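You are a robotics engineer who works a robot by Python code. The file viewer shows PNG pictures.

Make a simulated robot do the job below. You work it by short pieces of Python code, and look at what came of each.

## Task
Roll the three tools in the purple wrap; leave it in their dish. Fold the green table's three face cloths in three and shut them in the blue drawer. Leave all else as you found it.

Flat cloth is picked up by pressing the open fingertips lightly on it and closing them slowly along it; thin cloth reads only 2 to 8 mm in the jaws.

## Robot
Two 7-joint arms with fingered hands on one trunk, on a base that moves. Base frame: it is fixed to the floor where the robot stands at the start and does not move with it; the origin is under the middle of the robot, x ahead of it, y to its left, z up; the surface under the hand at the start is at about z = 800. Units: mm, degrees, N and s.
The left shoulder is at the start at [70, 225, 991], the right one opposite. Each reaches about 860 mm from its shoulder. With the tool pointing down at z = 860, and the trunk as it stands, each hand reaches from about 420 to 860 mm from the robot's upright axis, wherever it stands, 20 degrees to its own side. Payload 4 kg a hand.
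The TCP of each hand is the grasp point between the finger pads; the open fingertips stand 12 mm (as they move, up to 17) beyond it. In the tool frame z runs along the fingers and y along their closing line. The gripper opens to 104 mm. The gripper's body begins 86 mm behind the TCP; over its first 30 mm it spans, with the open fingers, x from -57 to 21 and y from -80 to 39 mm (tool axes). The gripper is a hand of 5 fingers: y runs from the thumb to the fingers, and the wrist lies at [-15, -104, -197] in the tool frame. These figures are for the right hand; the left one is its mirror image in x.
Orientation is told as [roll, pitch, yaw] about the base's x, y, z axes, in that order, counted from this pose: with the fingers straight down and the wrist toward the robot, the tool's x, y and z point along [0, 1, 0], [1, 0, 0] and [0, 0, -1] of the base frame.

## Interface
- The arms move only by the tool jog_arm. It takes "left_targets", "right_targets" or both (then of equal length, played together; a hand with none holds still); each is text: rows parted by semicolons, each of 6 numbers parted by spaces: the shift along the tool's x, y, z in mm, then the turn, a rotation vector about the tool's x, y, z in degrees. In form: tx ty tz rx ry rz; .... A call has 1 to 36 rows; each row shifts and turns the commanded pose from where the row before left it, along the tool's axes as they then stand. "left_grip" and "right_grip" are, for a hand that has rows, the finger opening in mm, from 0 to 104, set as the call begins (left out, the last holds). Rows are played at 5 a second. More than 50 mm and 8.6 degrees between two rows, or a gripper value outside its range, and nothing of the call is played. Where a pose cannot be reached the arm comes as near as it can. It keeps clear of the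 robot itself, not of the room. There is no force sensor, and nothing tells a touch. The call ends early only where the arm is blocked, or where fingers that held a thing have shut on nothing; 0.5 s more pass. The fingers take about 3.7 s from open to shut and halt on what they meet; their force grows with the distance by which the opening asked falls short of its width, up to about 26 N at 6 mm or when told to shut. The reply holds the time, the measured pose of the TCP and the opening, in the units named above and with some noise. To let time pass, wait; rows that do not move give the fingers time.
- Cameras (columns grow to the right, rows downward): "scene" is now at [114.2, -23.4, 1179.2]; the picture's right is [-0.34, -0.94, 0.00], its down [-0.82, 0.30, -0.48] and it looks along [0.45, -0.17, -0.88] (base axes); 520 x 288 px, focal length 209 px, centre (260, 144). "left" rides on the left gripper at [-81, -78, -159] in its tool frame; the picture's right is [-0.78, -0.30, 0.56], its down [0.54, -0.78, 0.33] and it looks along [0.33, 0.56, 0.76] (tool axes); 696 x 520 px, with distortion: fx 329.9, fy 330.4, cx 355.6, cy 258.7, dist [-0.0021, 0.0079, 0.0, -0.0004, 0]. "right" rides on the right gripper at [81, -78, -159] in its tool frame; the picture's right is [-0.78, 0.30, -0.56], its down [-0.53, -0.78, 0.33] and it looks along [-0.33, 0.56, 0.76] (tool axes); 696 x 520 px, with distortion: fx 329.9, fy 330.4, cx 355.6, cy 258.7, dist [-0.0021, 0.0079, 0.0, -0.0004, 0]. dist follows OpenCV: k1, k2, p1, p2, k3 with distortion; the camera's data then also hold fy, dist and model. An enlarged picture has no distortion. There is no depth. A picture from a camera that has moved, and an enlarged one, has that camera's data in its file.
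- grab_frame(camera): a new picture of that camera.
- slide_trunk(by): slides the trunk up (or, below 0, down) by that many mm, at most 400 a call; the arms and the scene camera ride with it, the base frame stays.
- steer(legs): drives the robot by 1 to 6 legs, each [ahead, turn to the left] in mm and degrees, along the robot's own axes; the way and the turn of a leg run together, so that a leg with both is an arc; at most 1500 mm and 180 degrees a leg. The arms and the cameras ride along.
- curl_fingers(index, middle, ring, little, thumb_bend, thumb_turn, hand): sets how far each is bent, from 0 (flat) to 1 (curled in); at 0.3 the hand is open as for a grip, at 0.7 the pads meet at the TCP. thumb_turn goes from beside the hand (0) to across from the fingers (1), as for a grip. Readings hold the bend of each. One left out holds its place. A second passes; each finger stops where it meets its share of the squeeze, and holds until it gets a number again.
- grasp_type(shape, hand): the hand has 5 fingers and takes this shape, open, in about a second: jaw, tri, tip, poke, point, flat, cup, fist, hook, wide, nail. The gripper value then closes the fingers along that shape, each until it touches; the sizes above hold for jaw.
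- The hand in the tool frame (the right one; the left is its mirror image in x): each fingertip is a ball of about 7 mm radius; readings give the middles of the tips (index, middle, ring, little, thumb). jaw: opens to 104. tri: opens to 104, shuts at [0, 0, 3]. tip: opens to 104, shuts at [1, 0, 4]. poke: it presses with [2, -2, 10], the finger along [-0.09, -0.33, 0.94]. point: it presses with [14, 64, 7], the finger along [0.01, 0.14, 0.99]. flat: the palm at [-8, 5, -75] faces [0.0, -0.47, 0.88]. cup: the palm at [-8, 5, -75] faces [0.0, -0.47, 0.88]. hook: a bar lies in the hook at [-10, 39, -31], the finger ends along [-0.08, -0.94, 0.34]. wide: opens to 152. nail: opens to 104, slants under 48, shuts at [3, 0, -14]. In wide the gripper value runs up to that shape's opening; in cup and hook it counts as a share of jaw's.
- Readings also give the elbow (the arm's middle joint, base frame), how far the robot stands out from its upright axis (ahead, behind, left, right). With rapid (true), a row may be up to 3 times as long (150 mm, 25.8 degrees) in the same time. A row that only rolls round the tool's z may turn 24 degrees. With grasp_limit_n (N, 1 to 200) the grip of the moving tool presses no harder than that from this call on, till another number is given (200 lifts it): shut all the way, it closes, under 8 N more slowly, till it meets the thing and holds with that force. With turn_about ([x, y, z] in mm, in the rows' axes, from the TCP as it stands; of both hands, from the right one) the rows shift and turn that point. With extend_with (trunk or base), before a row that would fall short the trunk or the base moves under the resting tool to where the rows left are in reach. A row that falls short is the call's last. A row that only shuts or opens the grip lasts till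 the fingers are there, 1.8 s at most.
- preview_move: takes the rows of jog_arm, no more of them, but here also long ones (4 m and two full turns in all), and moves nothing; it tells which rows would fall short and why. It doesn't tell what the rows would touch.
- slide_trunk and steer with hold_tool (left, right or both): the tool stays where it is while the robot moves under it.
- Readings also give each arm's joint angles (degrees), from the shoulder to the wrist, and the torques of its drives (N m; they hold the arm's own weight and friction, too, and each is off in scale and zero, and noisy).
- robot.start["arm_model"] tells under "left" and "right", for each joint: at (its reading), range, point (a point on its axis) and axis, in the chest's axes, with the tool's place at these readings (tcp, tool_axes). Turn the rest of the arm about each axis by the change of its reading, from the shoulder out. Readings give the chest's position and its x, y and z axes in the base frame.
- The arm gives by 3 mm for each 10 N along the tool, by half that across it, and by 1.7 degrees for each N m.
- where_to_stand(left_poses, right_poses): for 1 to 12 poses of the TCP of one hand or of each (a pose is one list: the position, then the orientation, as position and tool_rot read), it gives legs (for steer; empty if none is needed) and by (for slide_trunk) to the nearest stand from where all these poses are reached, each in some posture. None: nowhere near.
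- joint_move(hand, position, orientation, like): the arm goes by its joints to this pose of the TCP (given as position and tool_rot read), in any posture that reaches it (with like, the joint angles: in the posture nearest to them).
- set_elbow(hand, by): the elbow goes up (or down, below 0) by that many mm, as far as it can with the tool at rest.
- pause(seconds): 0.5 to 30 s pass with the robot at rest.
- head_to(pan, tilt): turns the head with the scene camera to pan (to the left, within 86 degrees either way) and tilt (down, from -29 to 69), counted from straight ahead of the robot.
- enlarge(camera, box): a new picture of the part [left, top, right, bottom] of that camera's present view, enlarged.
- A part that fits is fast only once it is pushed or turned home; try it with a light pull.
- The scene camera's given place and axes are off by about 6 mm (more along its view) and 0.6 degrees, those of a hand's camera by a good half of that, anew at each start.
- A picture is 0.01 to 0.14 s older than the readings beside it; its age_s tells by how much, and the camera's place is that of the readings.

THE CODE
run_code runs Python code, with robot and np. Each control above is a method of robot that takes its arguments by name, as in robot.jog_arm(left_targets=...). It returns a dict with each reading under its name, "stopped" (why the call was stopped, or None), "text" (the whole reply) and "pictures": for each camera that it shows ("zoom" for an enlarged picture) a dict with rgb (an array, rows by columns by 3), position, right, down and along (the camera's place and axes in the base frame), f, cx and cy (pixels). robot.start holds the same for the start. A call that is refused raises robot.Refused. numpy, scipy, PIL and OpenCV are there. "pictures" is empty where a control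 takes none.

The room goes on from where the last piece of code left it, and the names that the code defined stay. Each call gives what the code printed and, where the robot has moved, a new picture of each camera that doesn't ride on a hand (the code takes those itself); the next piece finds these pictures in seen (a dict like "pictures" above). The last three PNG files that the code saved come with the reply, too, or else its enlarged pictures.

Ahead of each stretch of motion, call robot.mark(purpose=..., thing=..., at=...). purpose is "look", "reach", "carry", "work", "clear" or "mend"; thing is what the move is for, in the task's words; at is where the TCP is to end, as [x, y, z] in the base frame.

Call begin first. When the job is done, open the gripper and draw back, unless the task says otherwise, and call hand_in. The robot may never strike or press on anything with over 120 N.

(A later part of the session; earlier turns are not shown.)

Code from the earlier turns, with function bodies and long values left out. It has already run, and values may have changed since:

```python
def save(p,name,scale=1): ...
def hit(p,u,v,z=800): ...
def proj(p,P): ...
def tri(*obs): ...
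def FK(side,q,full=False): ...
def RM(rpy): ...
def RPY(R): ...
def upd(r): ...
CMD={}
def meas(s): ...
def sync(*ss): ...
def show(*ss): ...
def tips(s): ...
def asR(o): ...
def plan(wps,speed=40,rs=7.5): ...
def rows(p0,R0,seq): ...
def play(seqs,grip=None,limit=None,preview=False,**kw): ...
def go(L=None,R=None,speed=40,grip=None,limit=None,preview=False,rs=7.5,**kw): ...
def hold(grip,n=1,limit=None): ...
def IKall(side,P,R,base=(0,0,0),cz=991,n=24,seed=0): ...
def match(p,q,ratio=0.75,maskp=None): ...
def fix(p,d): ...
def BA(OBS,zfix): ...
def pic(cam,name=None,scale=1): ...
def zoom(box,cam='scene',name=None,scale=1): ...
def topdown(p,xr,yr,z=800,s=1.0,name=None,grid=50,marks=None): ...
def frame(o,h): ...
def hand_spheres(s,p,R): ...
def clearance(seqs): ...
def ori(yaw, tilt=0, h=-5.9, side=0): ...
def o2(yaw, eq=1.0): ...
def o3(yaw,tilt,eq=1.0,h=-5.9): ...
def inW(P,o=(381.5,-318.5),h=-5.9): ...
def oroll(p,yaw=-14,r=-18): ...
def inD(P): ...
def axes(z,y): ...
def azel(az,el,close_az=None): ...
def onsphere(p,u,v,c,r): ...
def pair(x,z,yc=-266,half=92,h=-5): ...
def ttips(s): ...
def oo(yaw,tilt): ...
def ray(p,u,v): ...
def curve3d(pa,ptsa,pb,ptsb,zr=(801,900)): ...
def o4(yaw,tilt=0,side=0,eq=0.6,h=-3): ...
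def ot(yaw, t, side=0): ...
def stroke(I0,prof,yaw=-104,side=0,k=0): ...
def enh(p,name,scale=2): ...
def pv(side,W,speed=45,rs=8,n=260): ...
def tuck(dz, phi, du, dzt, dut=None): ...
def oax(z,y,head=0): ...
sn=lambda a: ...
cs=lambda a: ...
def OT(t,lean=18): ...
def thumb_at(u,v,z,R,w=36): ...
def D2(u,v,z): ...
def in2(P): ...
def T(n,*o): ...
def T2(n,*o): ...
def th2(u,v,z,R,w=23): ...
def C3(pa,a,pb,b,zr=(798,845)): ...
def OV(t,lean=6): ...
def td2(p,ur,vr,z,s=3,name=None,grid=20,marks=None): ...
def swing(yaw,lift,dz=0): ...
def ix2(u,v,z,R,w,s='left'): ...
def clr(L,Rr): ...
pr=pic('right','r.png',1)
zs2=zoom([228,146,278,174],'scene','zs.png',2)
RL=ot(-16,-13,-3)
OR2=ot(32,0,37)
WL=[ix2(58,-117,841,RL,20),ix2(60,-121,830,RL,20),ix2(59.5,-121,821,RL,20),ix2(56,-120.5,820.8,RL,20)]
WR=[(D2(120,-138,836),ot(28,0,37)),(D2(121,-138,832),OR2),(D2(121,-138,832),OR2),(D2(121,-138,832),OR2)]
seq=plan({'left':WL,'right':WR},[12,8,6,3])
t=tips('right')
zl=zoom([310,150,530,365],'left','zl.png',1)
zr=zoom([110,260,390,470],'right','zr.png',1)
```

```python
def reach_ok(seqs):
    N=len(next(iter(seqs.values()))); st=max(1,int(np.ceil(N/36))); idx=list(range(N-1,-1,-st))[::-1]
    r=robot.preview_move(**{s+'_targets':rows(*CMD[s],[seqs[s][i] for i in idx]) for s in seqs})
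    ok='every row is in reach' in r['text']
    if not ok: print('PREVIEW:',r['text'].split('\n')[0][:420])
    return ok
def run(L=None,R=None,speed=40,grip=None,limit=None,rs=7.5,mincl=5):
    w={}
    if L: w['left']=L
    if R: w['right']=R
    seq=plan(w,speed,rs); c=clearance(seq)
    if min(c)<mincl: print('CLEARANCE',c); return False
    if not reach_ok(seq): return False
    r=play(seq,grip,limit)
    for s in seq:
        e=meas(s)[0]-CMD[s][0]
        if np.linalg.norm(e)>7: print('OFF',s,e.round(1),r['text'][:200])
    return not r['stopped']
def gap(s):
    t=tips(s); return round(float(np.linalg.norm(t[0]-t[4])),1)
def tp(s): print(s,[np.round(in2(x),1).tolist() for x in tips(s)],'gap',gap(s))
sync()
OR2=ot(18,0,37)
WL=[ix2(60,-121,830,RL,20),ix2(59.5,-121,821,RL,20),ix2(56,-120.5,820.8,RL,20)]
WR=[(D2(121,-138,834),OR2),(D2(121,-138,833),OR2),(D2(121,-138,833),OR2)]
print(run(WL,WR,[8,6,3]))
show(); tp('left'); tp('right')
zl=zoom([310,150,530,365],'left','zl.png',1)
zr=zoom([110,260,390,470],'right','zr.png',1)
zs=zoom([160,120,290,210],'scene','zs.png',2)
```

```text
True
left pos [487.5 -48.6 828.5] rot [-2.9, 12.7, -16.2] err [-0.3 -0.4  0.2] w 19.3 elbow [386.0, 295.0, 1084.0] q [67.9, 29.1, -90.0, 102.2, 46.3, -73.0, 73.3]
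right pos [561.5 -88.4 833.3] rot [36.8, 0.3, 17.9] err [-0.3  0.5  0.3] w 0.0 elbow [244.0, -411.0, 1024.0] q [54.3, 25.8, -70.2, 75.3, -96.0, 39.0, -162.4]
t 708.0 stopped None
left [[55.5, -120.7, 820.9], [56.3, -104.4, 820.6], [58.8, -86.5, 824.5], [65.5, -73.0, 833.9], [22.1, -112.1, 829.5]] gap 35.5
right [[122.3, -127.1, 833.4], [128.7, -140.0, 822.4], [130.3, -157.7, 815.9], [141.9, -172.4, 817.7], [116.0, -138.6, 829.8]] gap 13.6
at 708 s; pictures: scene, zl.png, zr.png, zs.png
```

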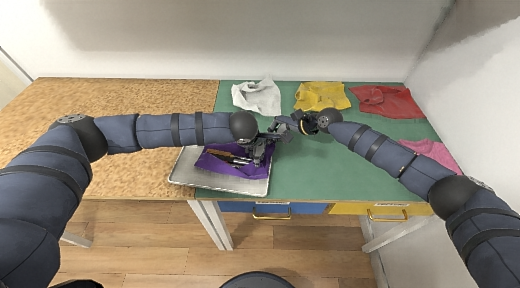

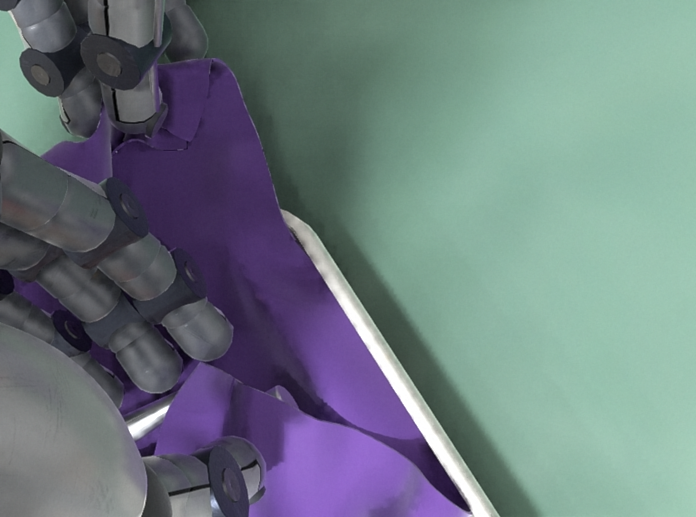

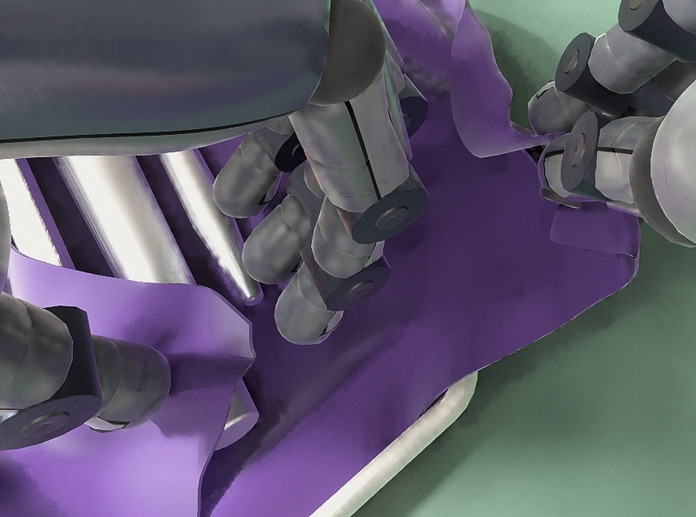

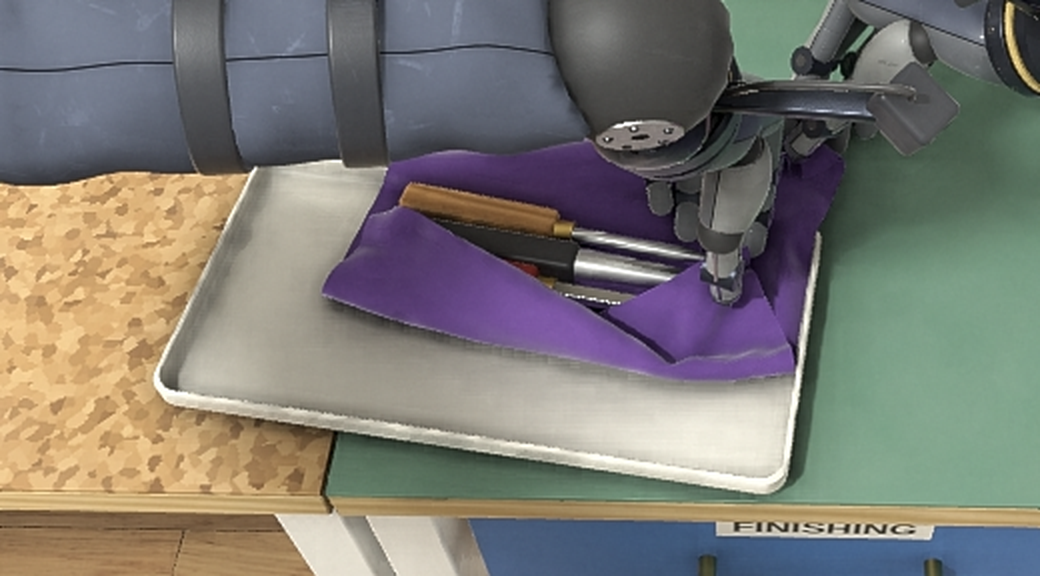

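```python
X=T('corner',(zl,199,363),(zr,250,322))
c=in2(X)
if c[2]>825:
    p=CMD['left'][0]; d=D2(-2,0,0)-D2(0,0,0)
    seq=[(p+d*0.5,RL),(p+d,RL),(p+d+[0,0,0.5],RL),(p+d+[0,0,1],RL)]+[(p+d+[0,0,1.5],RL)]*7
    play({'left':seq},{'left':0},14)
    show('left'); tp('left')
zl=zoom([310,150,530,365],'left','zl.png',1)
zr=zoom([110,260,390,470],'right','zr.png',1)
```

```text
corner [492.6 -55.7 833.5] [0.1, 0.1] [  46.5 -119.4  833.5]
left pos [486.4 -48.2 829.8] rot [-2.9, 12.7, -16.2] err [ 0.6 -0.4 -0. ] w 0.0 elbow [386.0, 296.0, 1084.0] q [67.9, 29.2, -89.9, 102.5, 46.3, -73.3, 73.5]
t 710.4 stopped None
left [[38.7, -121.9, 825.6], [42.9, -102.6, 822.8], [40.2, -85.9, 828.7], [46.4, -69.8, 839.2], [34.1, -112.8, 827.7]] gap 10.4
at 711 s; pictures: scene, zl.png, zr.png
```

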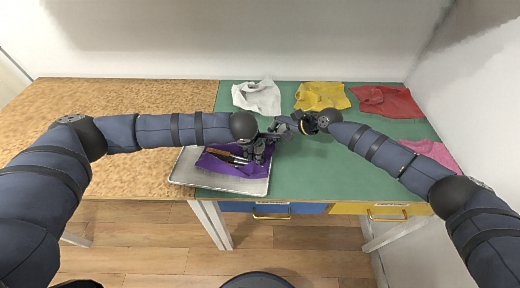

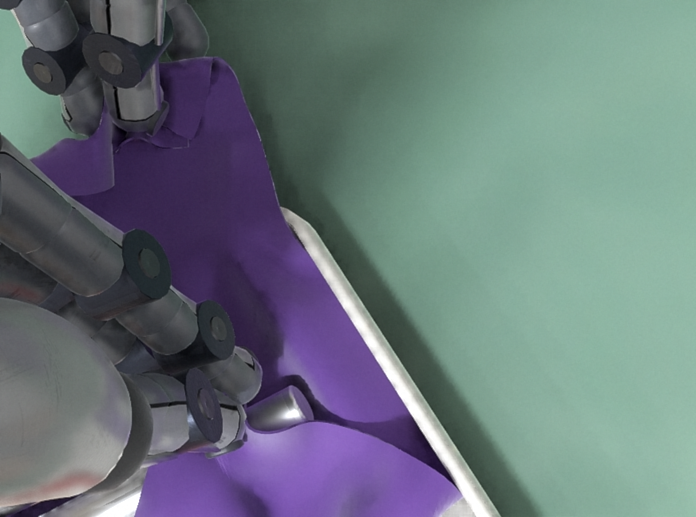

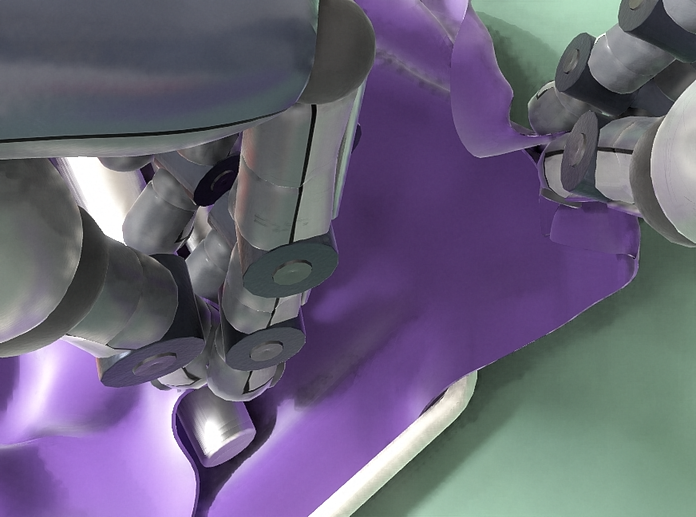

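```python
robot.mark(purpose='work',thing='purple wrap',at=list(D2(42,-118,848)))
print(run(L=[(D2(42,-118,848),RL)],speed=8))
show('left'); tp('left')
zl=zoom([310,250,530,465],'left','zl.png',1)
zr=zoom([60,240,340,450],'right','zr.png',1)
zs=zoom([160,120,290,210],'scene','zs.png',2)
```

```text
True
left pos [488.3 -53.8 848.2] rot [-2.9, 12.8, -16.2] err [-0.1 -0.4  0.2] w 0.0 elbow [390.0, 292.0, 1092.0] q [69.4, 28.5, -88.6, 103.0, 48.2, -75.3, 73.1]
t 711.6 stopped None
left [[43.6, -127.1, 844.3], [44.9, -106.3, 840.9], [43.2, -91.0, 847.1], [49.4, -75.0, 857.6], [37.1, -117.9, 846.1]] gap 11.4
at 712 s; pictures: scene, zl.png, zr.png, zs.png
```

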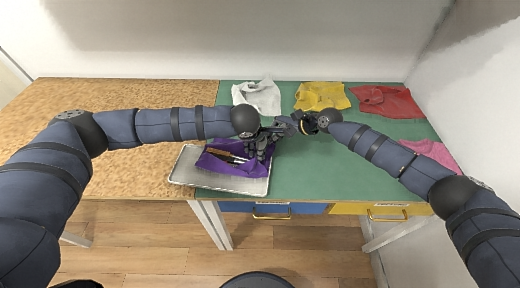

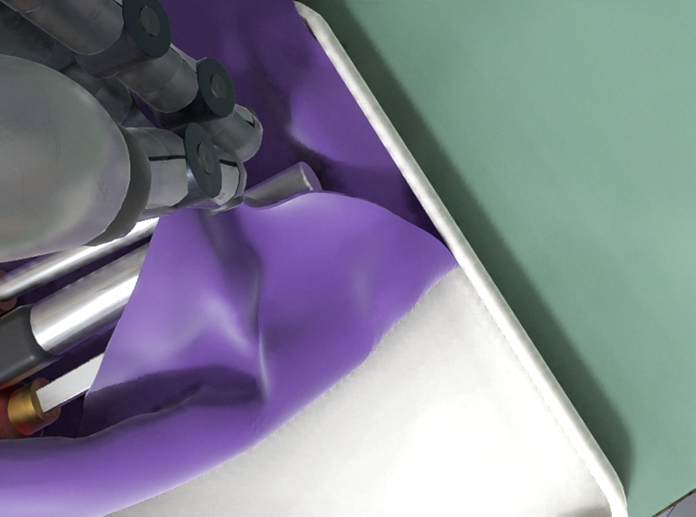

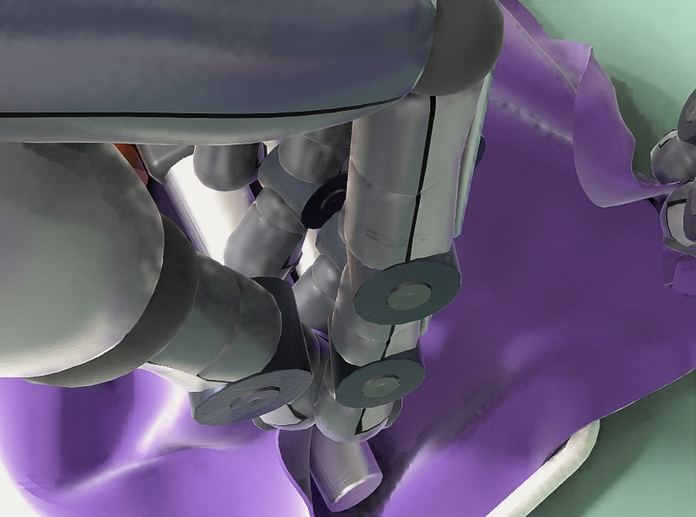

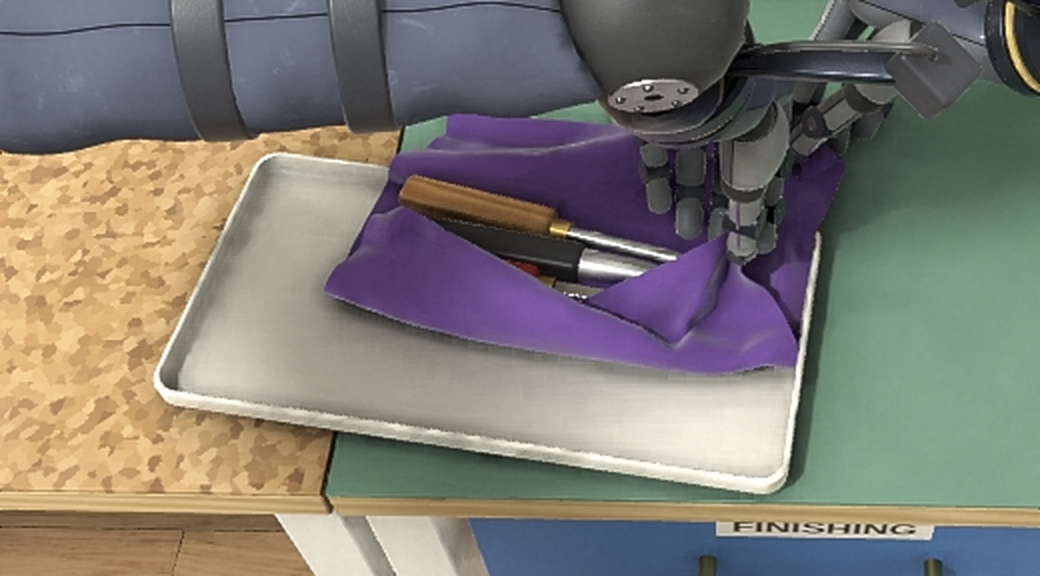

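```python
for P in [(48,-135,870),(50,-145,885),(45,-150,880)]:
    print(P,[clr((D2(*P),ot(y,t,s)),CMD['right']) for (y,t,s) in [(-16,-13,-3),(-16,0,-10),(-16,0,-20),(-30,0,-15),(-16,8,-20),(-40,5,-15)]])
```

```text
(48, -135, 870) [11, 28, 31, 21, 35, 18]
(50, -145, 885) [9, 26, 28, 20, 29, 18]
(45, -150, 880) [7, 21, 23, 14, 27, 12]
at 712 s; pictures: none, as the robot has not moved
```

```python
RL2=ot(-16,0,-12)
print(run(L=[(D2(46,-128,865),ot(-16,-6,-8)),(D2(50,-140,880),RL2)],speed=9))
show('left'); tp('left')
pb=pic('left','l.png',1)
pr=pic('right','r.png',1)
zs=zoom([160,120,290,210],'scene','zs.png',2)
```

```text
True
left pos [492.1 -76.6 880.5] rot [-12.1, 0.0, -16.1] err [ 0.2 -0.   0.5] w 0.0 elbow [377.0, 315.0, 1081.0] q [66.2, 32.7, -85.7, 111.8, 34.4, -69.2, 82.5]
t 713.2 stopped None
left [[52.7, -149.1, 878.6], [54.6, -129.3, 871.9], [51.7, -113.2, 874.8], [55.5, -95.2, 883.3], [47.8, -140.9, 876.7]] gap 9.7
at 713 s; pictures: scene, l.png, r.png, zs.png
```

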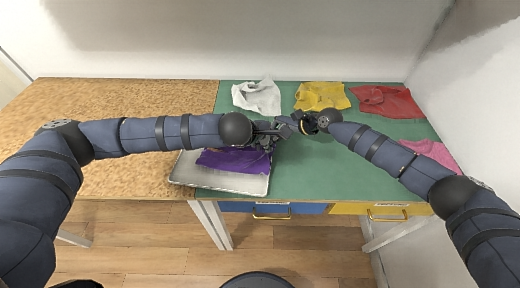

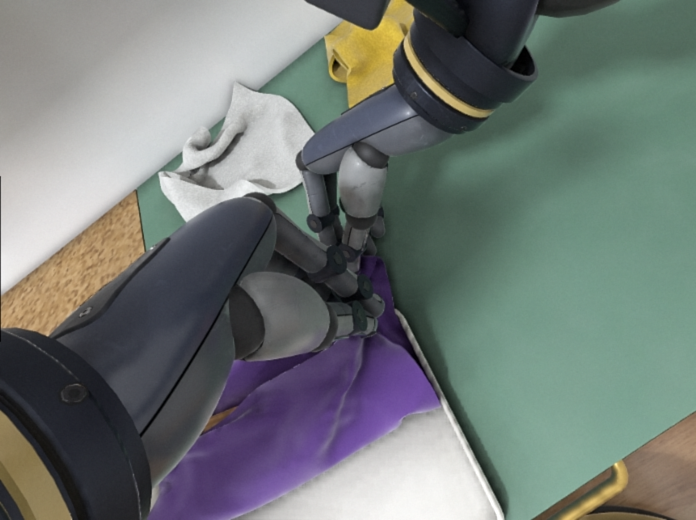

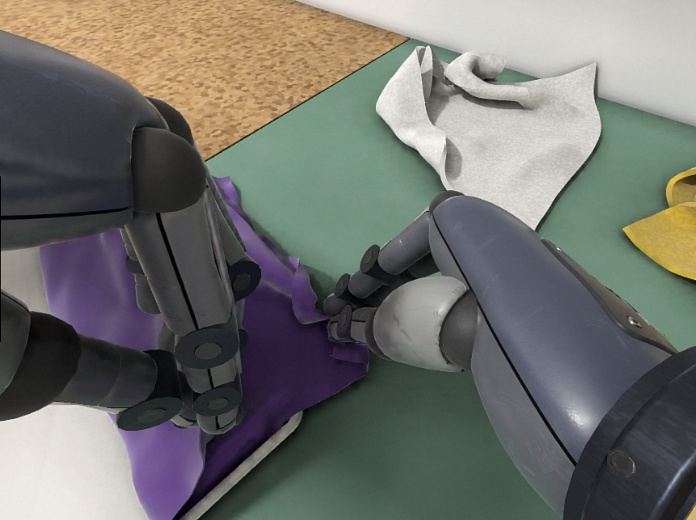

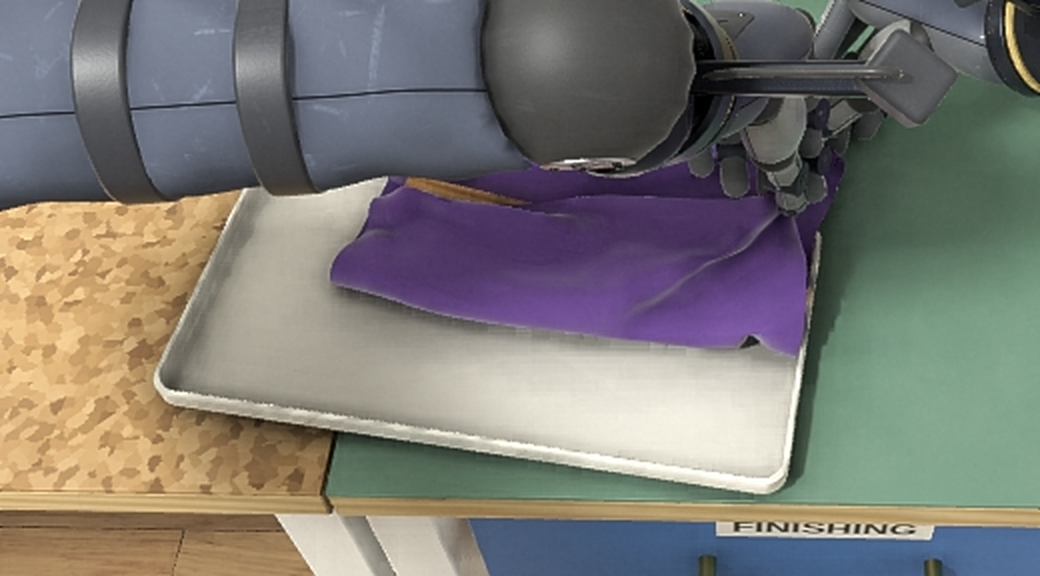

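```python
zs2=zoom([235,150,275,180],'scene','zs.png',2)
zl=zoom([330,330,470,450],'left','zl.png',1)
zs3=zoom([195,140,245,172],'scene','zs3.png',2)
```

```text
at 713 s; pictures: zs.png, zl.png, zs3.png
```

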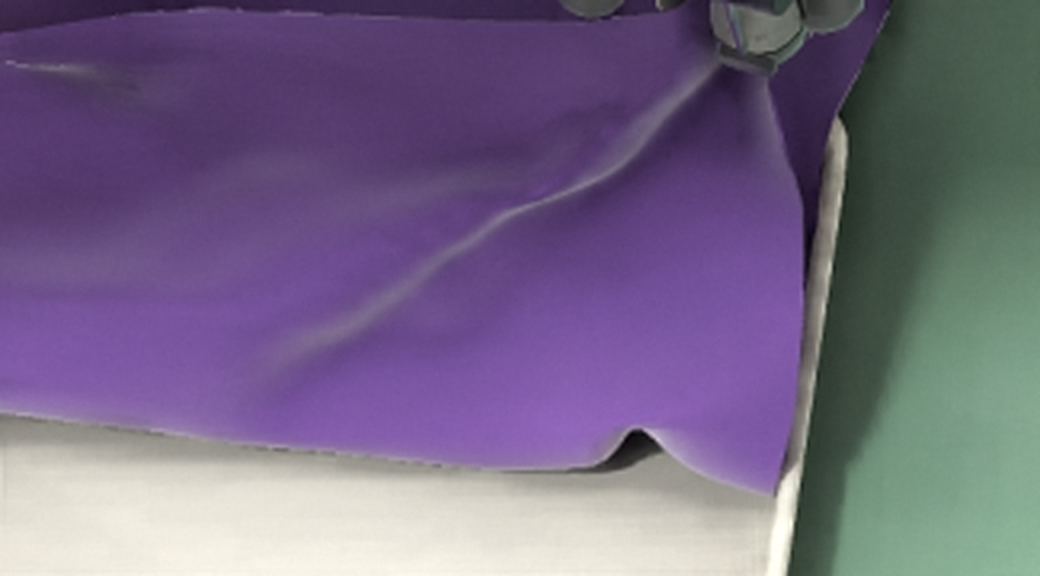

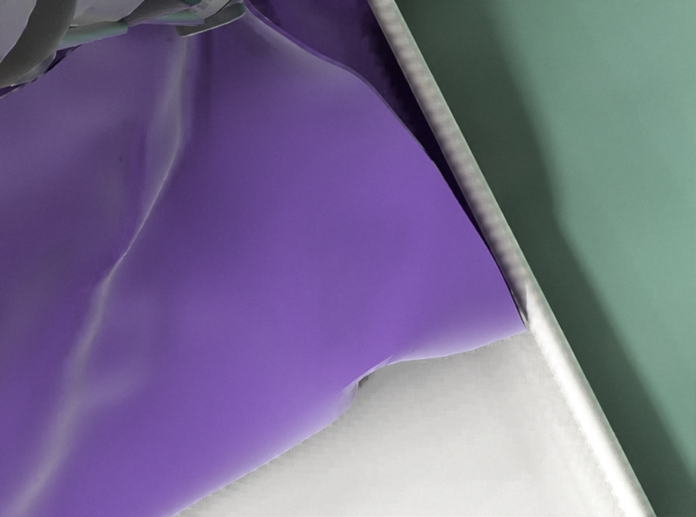

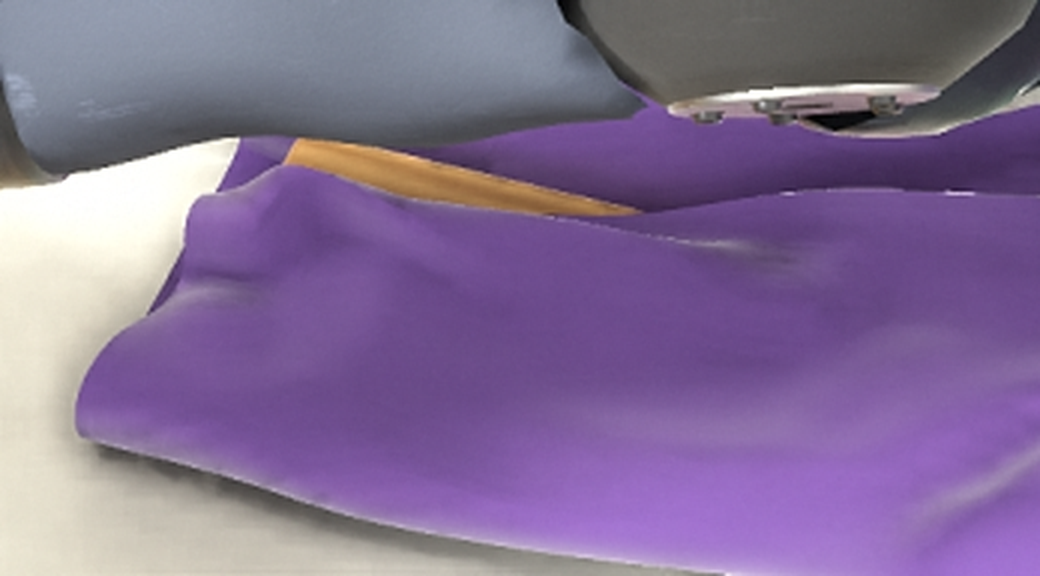

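```python
for P in [(68,-140,855),(70,-140,835),(74,-138,832)]:
    print(P,[clr((D2(*P),ot(y,t,s)),CMD['right']) for (y,t,s) in [(-16,0,-12),(-16,10,-12),(-5,10,-12),(-5,18,-12),(5,15,-12)]])
RL3=ot(-8,12,-12)
print(run(L=[(D2(62,-141,868),ot(-13,5,-12)),(D2(70,-141,850),RL3),(D2(72,-140,836),RL3)],speed=9))
show('left'); tp('left')
pb=pic('left','l.png',1)
pr=pic('right','r.png',1)
zs=zoom([160,120,290,210],'scene','zs.png',2)
```

```text
(68, -140, 855) [10, 17, 19, 20, 20]
(70, -140, 835) [-6, 0, 4, 9, 11]
(74, -138, 832) [-9, -3, 1, 6, 8]
CLEARANCE [25, 22, 20, 17, 10, 4]
False
left pos [492.1 -76.6 880.5] rot [-12.1, 0.0, -16.1] err [ 0.2 -0.   0.5] w 0.0 elbow [377.0, 315.0, 1081.0] q [66.2, 32.7, -85.7, 111.8, 34.4, -69.2, 82.5]
t 713.2 stopped None
left [[52.7, -149.1, 878.6], [54.6, -129.3, 871.9], [51.7, -113.2, 874.8], [55.5, -95.2, 883.3], [47.8, -140.9, 876.7]] gap 9.7
at 713 s; pictures: l.png, r.png, zs.png
```

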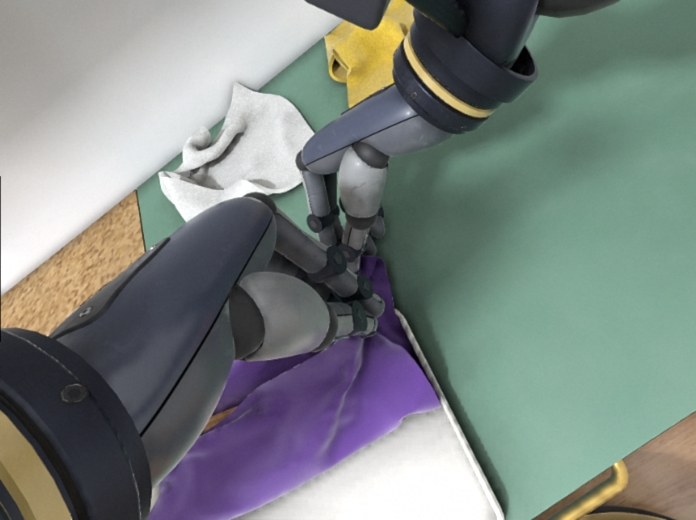

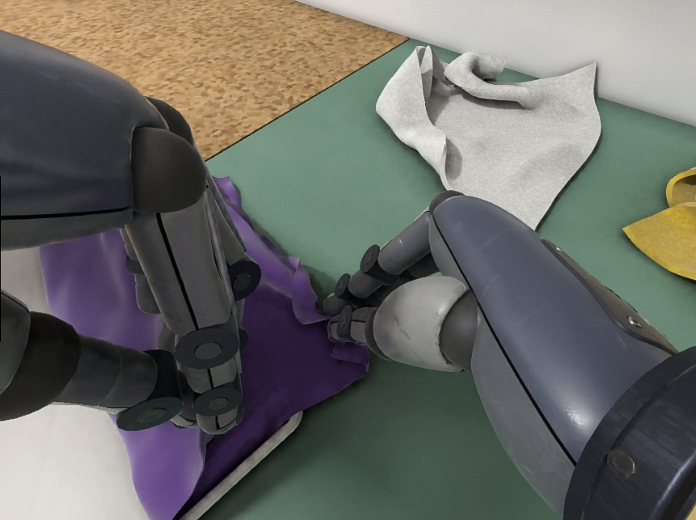

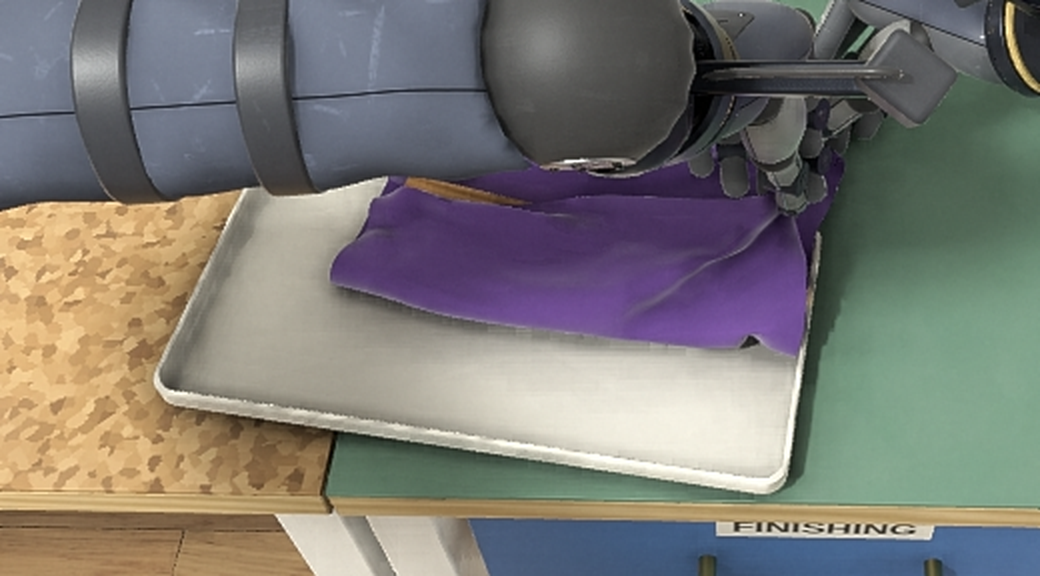

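```python
RL3=ot(-5,17,-10)
print(run(L=[(D2(62,-143,868),ot(-12,6,-11)),(D2(70,-144,850),RL3),(D2(71,-144,836),RL3)],speed=9))
show('left'); tp('left')
pb=pic('left','l.png',1)
pr=pic('right','r.png',1)
zs=zoom([160,120,290,210],'scene','zs.png',2)
```

```text
True
left pos [511.8 -85.7 836.4] rot [-10.2, -17.3, -5.3] err [ 0.2 -1.   0.4] w 0.0 elbow [365.0, 286.0, 1034.0] q [57.9, 26.6, -92.7, 108.6, 1.4, -77.2, 100.9]
t 714.9 stopped None
left [[76.0, -153.3, 835.3], [75.9, -133.1, 829.6], [69.1, -118.0, 831.6], [66.8, -100.3, 841.0], [70.3, -146.1, 832.1]] gap 9.8
at 715 s; pictures: scene, l.png, r.png, zs.png
```

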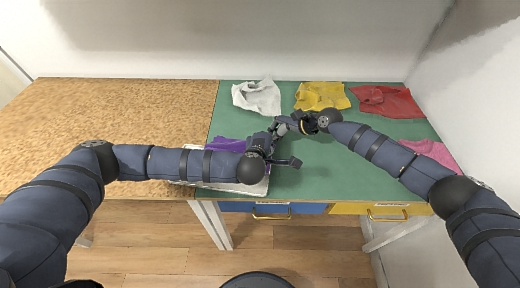

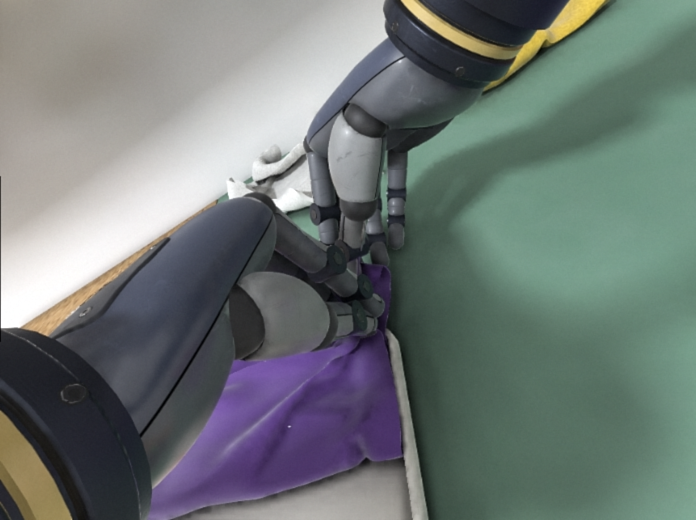

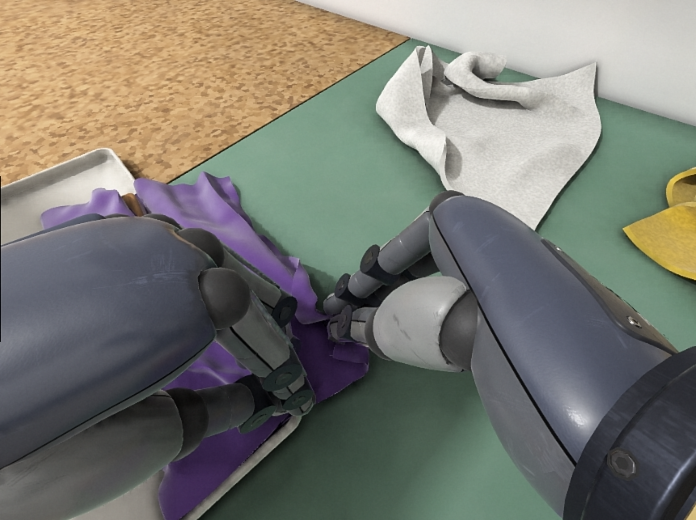

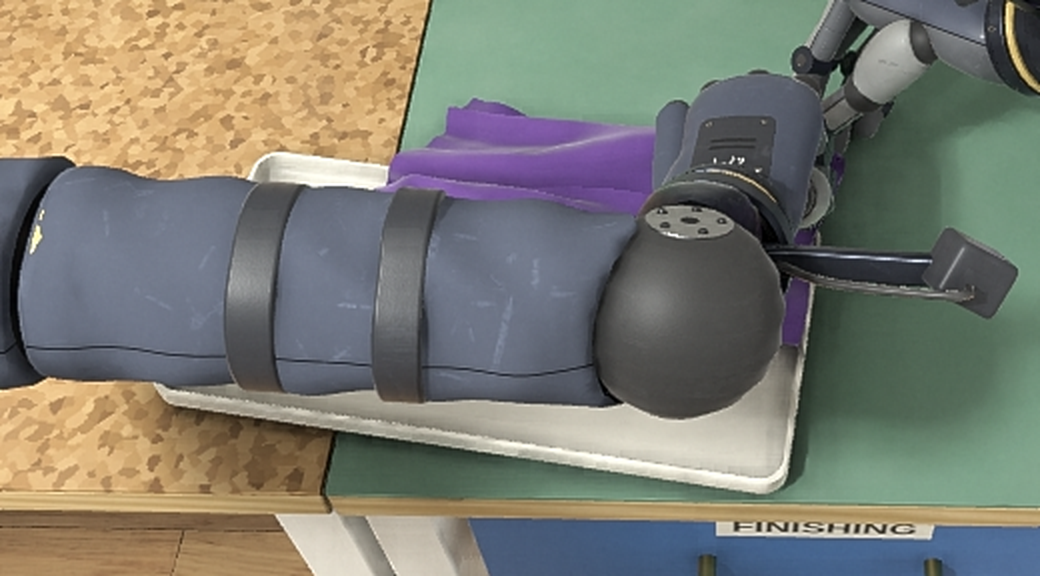

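```python
robot.mark(purpose='reach',thing='purple wrap',at=list(D2(120,56,858)))
hold({'left':18},5)
W=[(D2(70,-142,856),RL3),(D2(75,-100,878),ot(-8,10,-6)),(D2(105,10,874),o4(-14,0,0)),(D2(120,56,858),o4(-15,0,0))]
print(run(L=W,speed=[12,25,30,20],grip={'left':28}))
show('left')
pb=pic('left','l.png',1)
pr=pic('right','r.png',1)
zs=zoom([160,120,290,210],'scene','zs.png',2)
```

```text
True
left pos [600.4 101.1 857.5] rot [-0.2, -0.7, -15.1] err [ 0.6 -0.3 -0.5] w 28.3 elbow [340.0, 402.0, 1118.0] q [69.6, 50.1, -88.1, 100.9, 42.0, -55.5, 59.6]
t 719.1 stopped None
at 719 s; pictures: scene, l.png, r.png, zs.png
```

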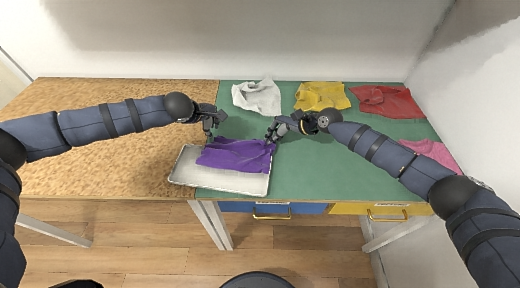

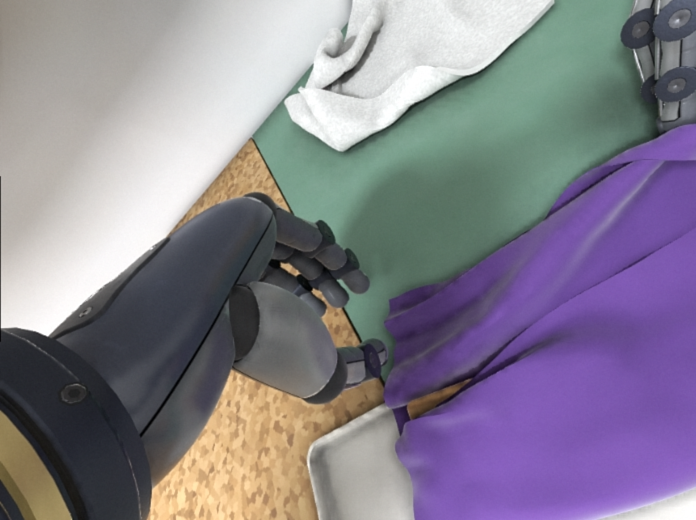

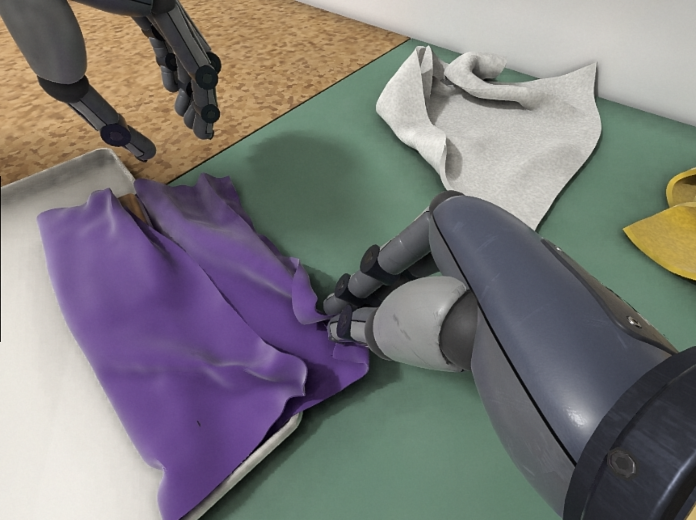

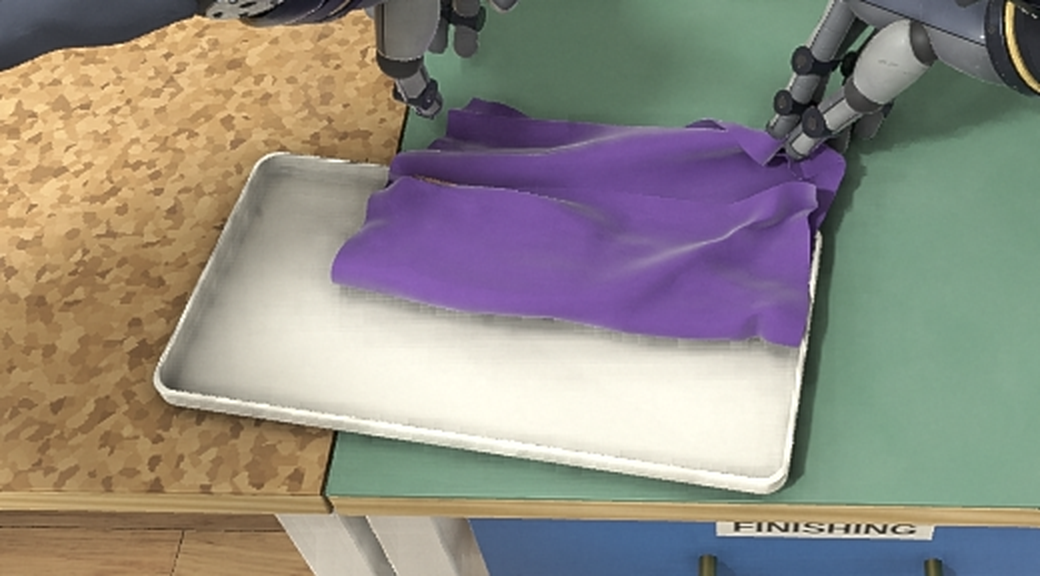

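```python
zl=zoom([350,260,530,440],'left','zl.png',1)
zr=zoom([100,150,280,285],'right','zr.png',1)
zs2=zoom([200,128,245,153],'scene','zs.png',2)
```

```text
at 719 s; pictures: zl.png, zr.png, zs.png
```

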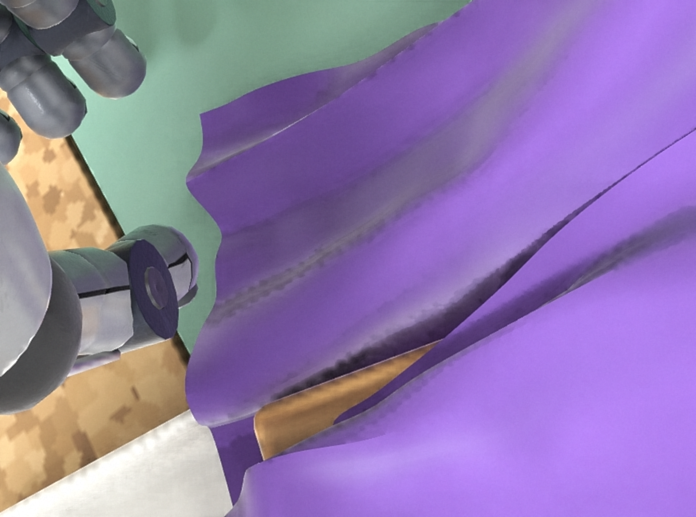

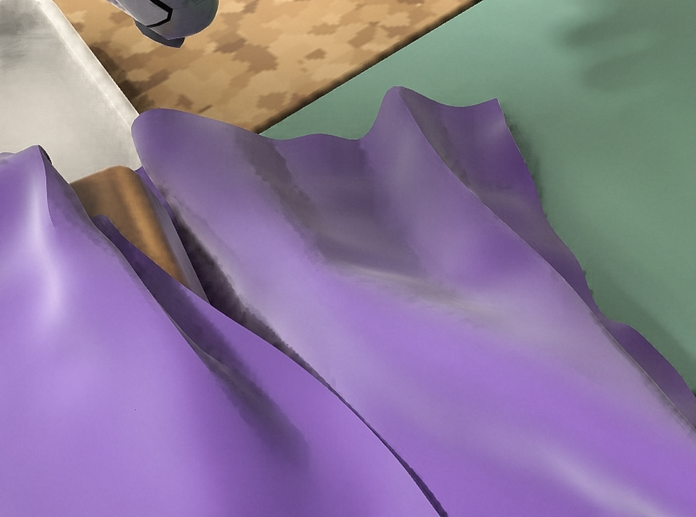

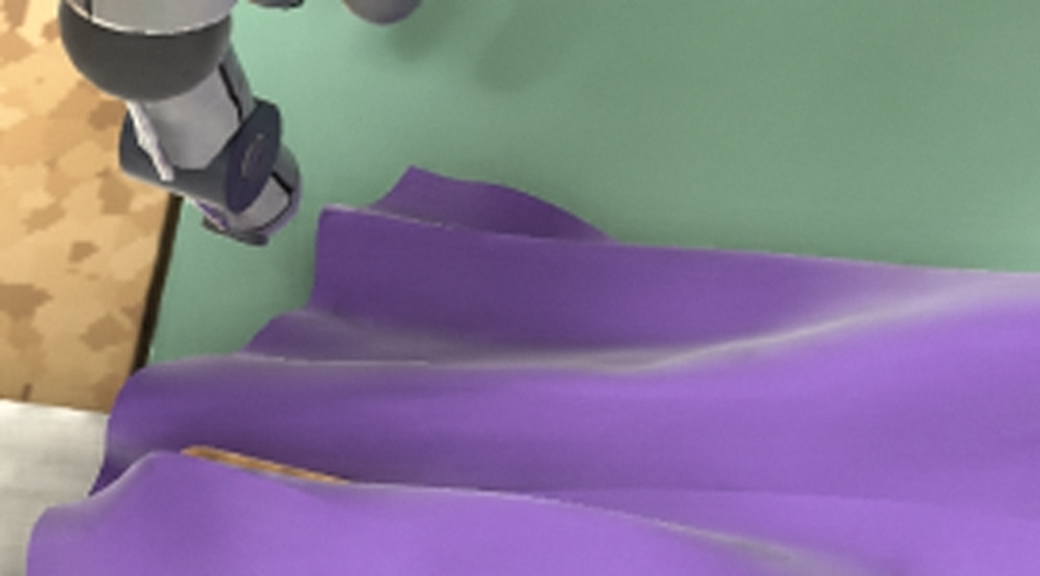

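```python
T('corner',(zl,201,114),(zr,497,99),(zs2,413/2,167/2))
T('ridge end',(zl,187,180),(zr,398,87),(zs2,325/2,208/2))
T('valley',(zl,219,238),(zr,358,139),(zs2,308/2,308/2))
print('ridge'); C3(zr,[(412,112),(440,158),(480,200),(540,255),(600,315)],zl,[(187,180),(230,156),(280,131),(340,92),(400,55),(470,5)],(798,830))
print('far edge'); C3(zr,[(510,130),(530,175),(555,230),(585,280)],zl,[(201,114),(240,97),(290,77),(350,65),(400,40),(450,15)],(796,830))
print('wood butt',np.round(in2(hit(zl,256,412,822)),1))
zr3=zoom([170,400,230,445],'right','zr.png',1)
td2(pb,(-60,170),(-170,130),815,3,'td.png',marks=[in2(t) for t in tips('left')]);
```

```text
corner [627.3  94.1 801.3] [0.3, 0.3, 0.5] [148.4  54.4 801.3]
ridge end [611.4 105.4 810.7] [0.5, 0.3, 0.7] [130.5  62.3 810.7]
valley [598.5 109.3 802.2] [0.4, 0.2, 0.3] [117.1  63.5 802.2]
ridge
[([127, 46, 816], '0.7'), ([122, 20, 822], '0.1'), ([122, 4, 822], '0.6'), ([123, -16, 820], '0.7'), ([129, -17, 798], '17.0')]
far edge
[([143, 39, 804], '0.6'), ([139, 23, 804], '0.7'), ([134, 6, 803], '0.5'), ([131, -12, 804], '3.1')]
wood butt [ 73.8  64.5 822. ]
at 719 s; pictures: zr.png, td.png
```

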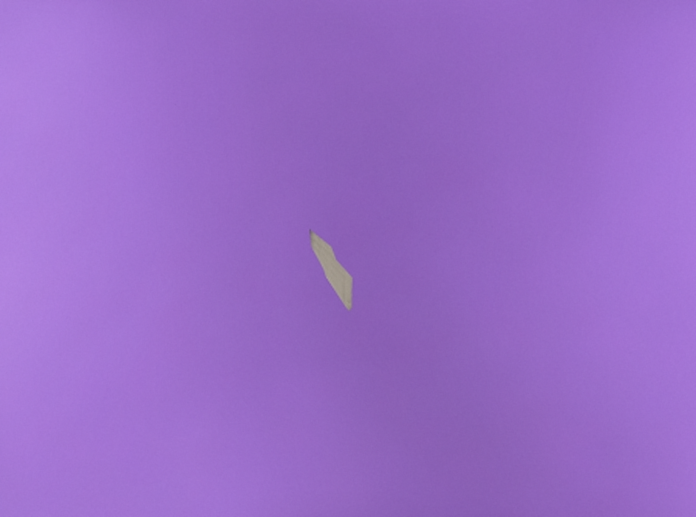

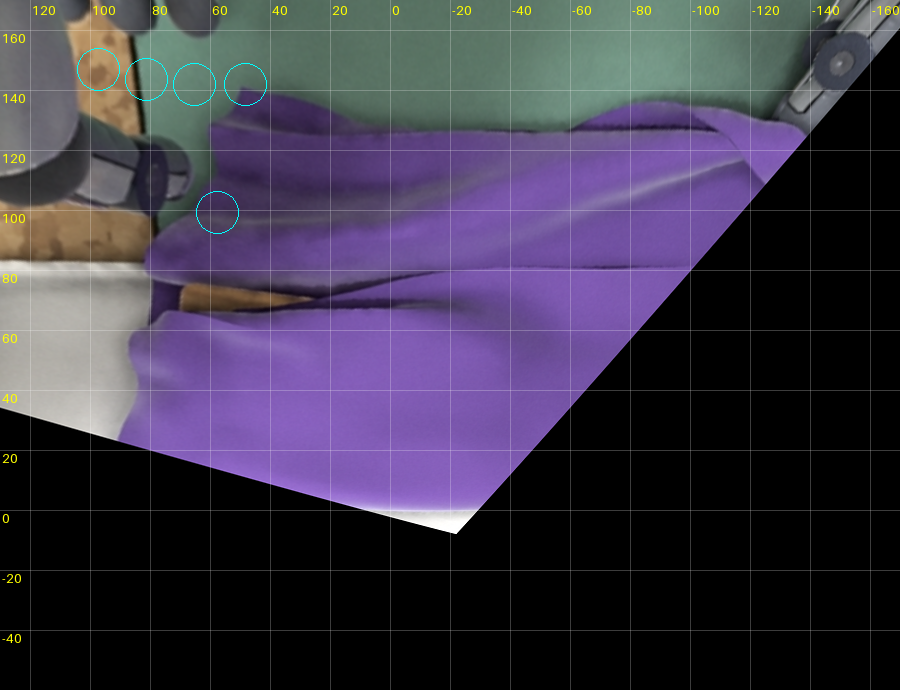

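```python
OF=o4(-14,0,1.5,eq=-0.2)
robot.mark(purpose='reach',thing='purple wrap',at=list(D2(127.5,49,811.6)))
print(run(L=[(D2(127,50,835),OF),(D2(127.5,49,816),OF),(D2(127.5,49,811.8),OF)],speed=[12,10,4],grip={'left':19}))
show('left'); tp('left')
zl=zoom([310,230,490,400],'left','zl.png',1)
zr=zoom([120,120,300,255],'right','zr.png',1)
```

```text
True
left pos [607.   92.5 812.4] rot [1.1, 0.3, -14.3] err [ 1.2 -0.5  0.6] w 18.5 elbow [349.0, 379.9, 1099.0] q [66.7, 45.3, -90.5, 94.4, 38.2, -53.4, 61.8]
t 720.6 stopped None
left [[143.7, 41.7, 808.0], [146.0, 58.4, 808.4], [146.8, 75.0, 813.2], [150.8, 90.3, 824.9], [112.4, 49.8, 809.3]] gap 32.4
at 721 s; pictures: scene, zl.png, zr.png
```

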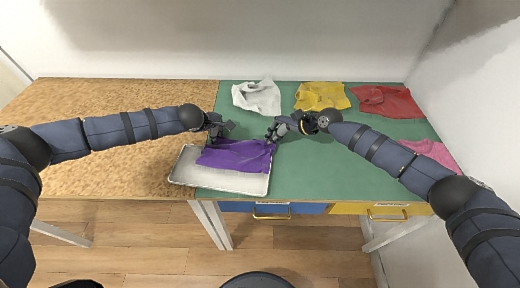

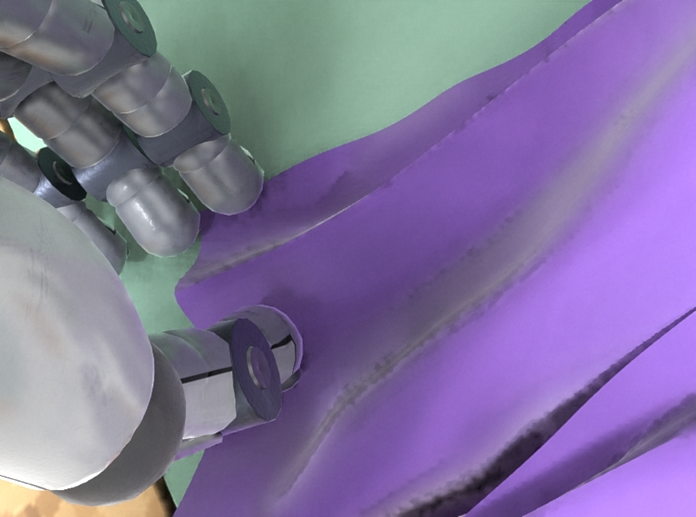

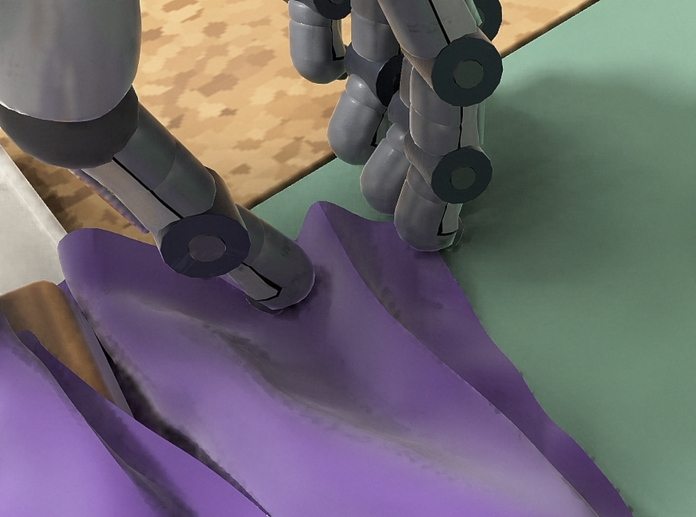

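```python
hold({'left':0},9,14)
show('left'); tp('left')
robot.mark(purpose='work',thing='purple wrap',at=list(D2(118,56,836)))
print(run(L=[(D2(125,50,822),OF),(D2(118,56,836),OF)],speed=8))
show('left'); tp('left')
pb=pic('left','l.png',1)
pr=pic('right','r.png',1)
zs=zoom([160,120,290,210],'scene','zs.png',2)
```

```text
left pos [606.6  92.9 812.9] rot [1.1, 0.4, -14.3] err [ 0.8 -0.1  1.1] w 0.0 elbow [349.0, 379.9, 1099.0] q [66.8, 45.3, -90.4, 94.5, 38.2, -53.5, 61.8]
t 723.6 stopped None
left [[131.9, 41.0, 807.2], [128.9, 60.7, 808.1], [128.1, 76.0, 813.7], [132.9, 92.0, 825.6], [121.1, 49.4, 808.5]] gap 13.7
True
left pos [598.3 101.4 835.9] rot [1.2, 0.4, -14.3] err [ 0.4 -0.4 -0.1] w 0.0 elbow [343.0, 394.0, 1110.0] q [68.2, 48.3, -89.4, 99.0, 39.9, -55.9, 61.1]
t 724.8 stopped None
left [[122.1, 47.7, 830.2], [119.1, 67.4, 831.1], [118.3, 82.6, 836.8], [123.1, 98.6, 848.7], [110.5, 55.0, 832.0]] gap 13.8
at 725 s; pictures: scene, l.png, r.png, zs.png
```

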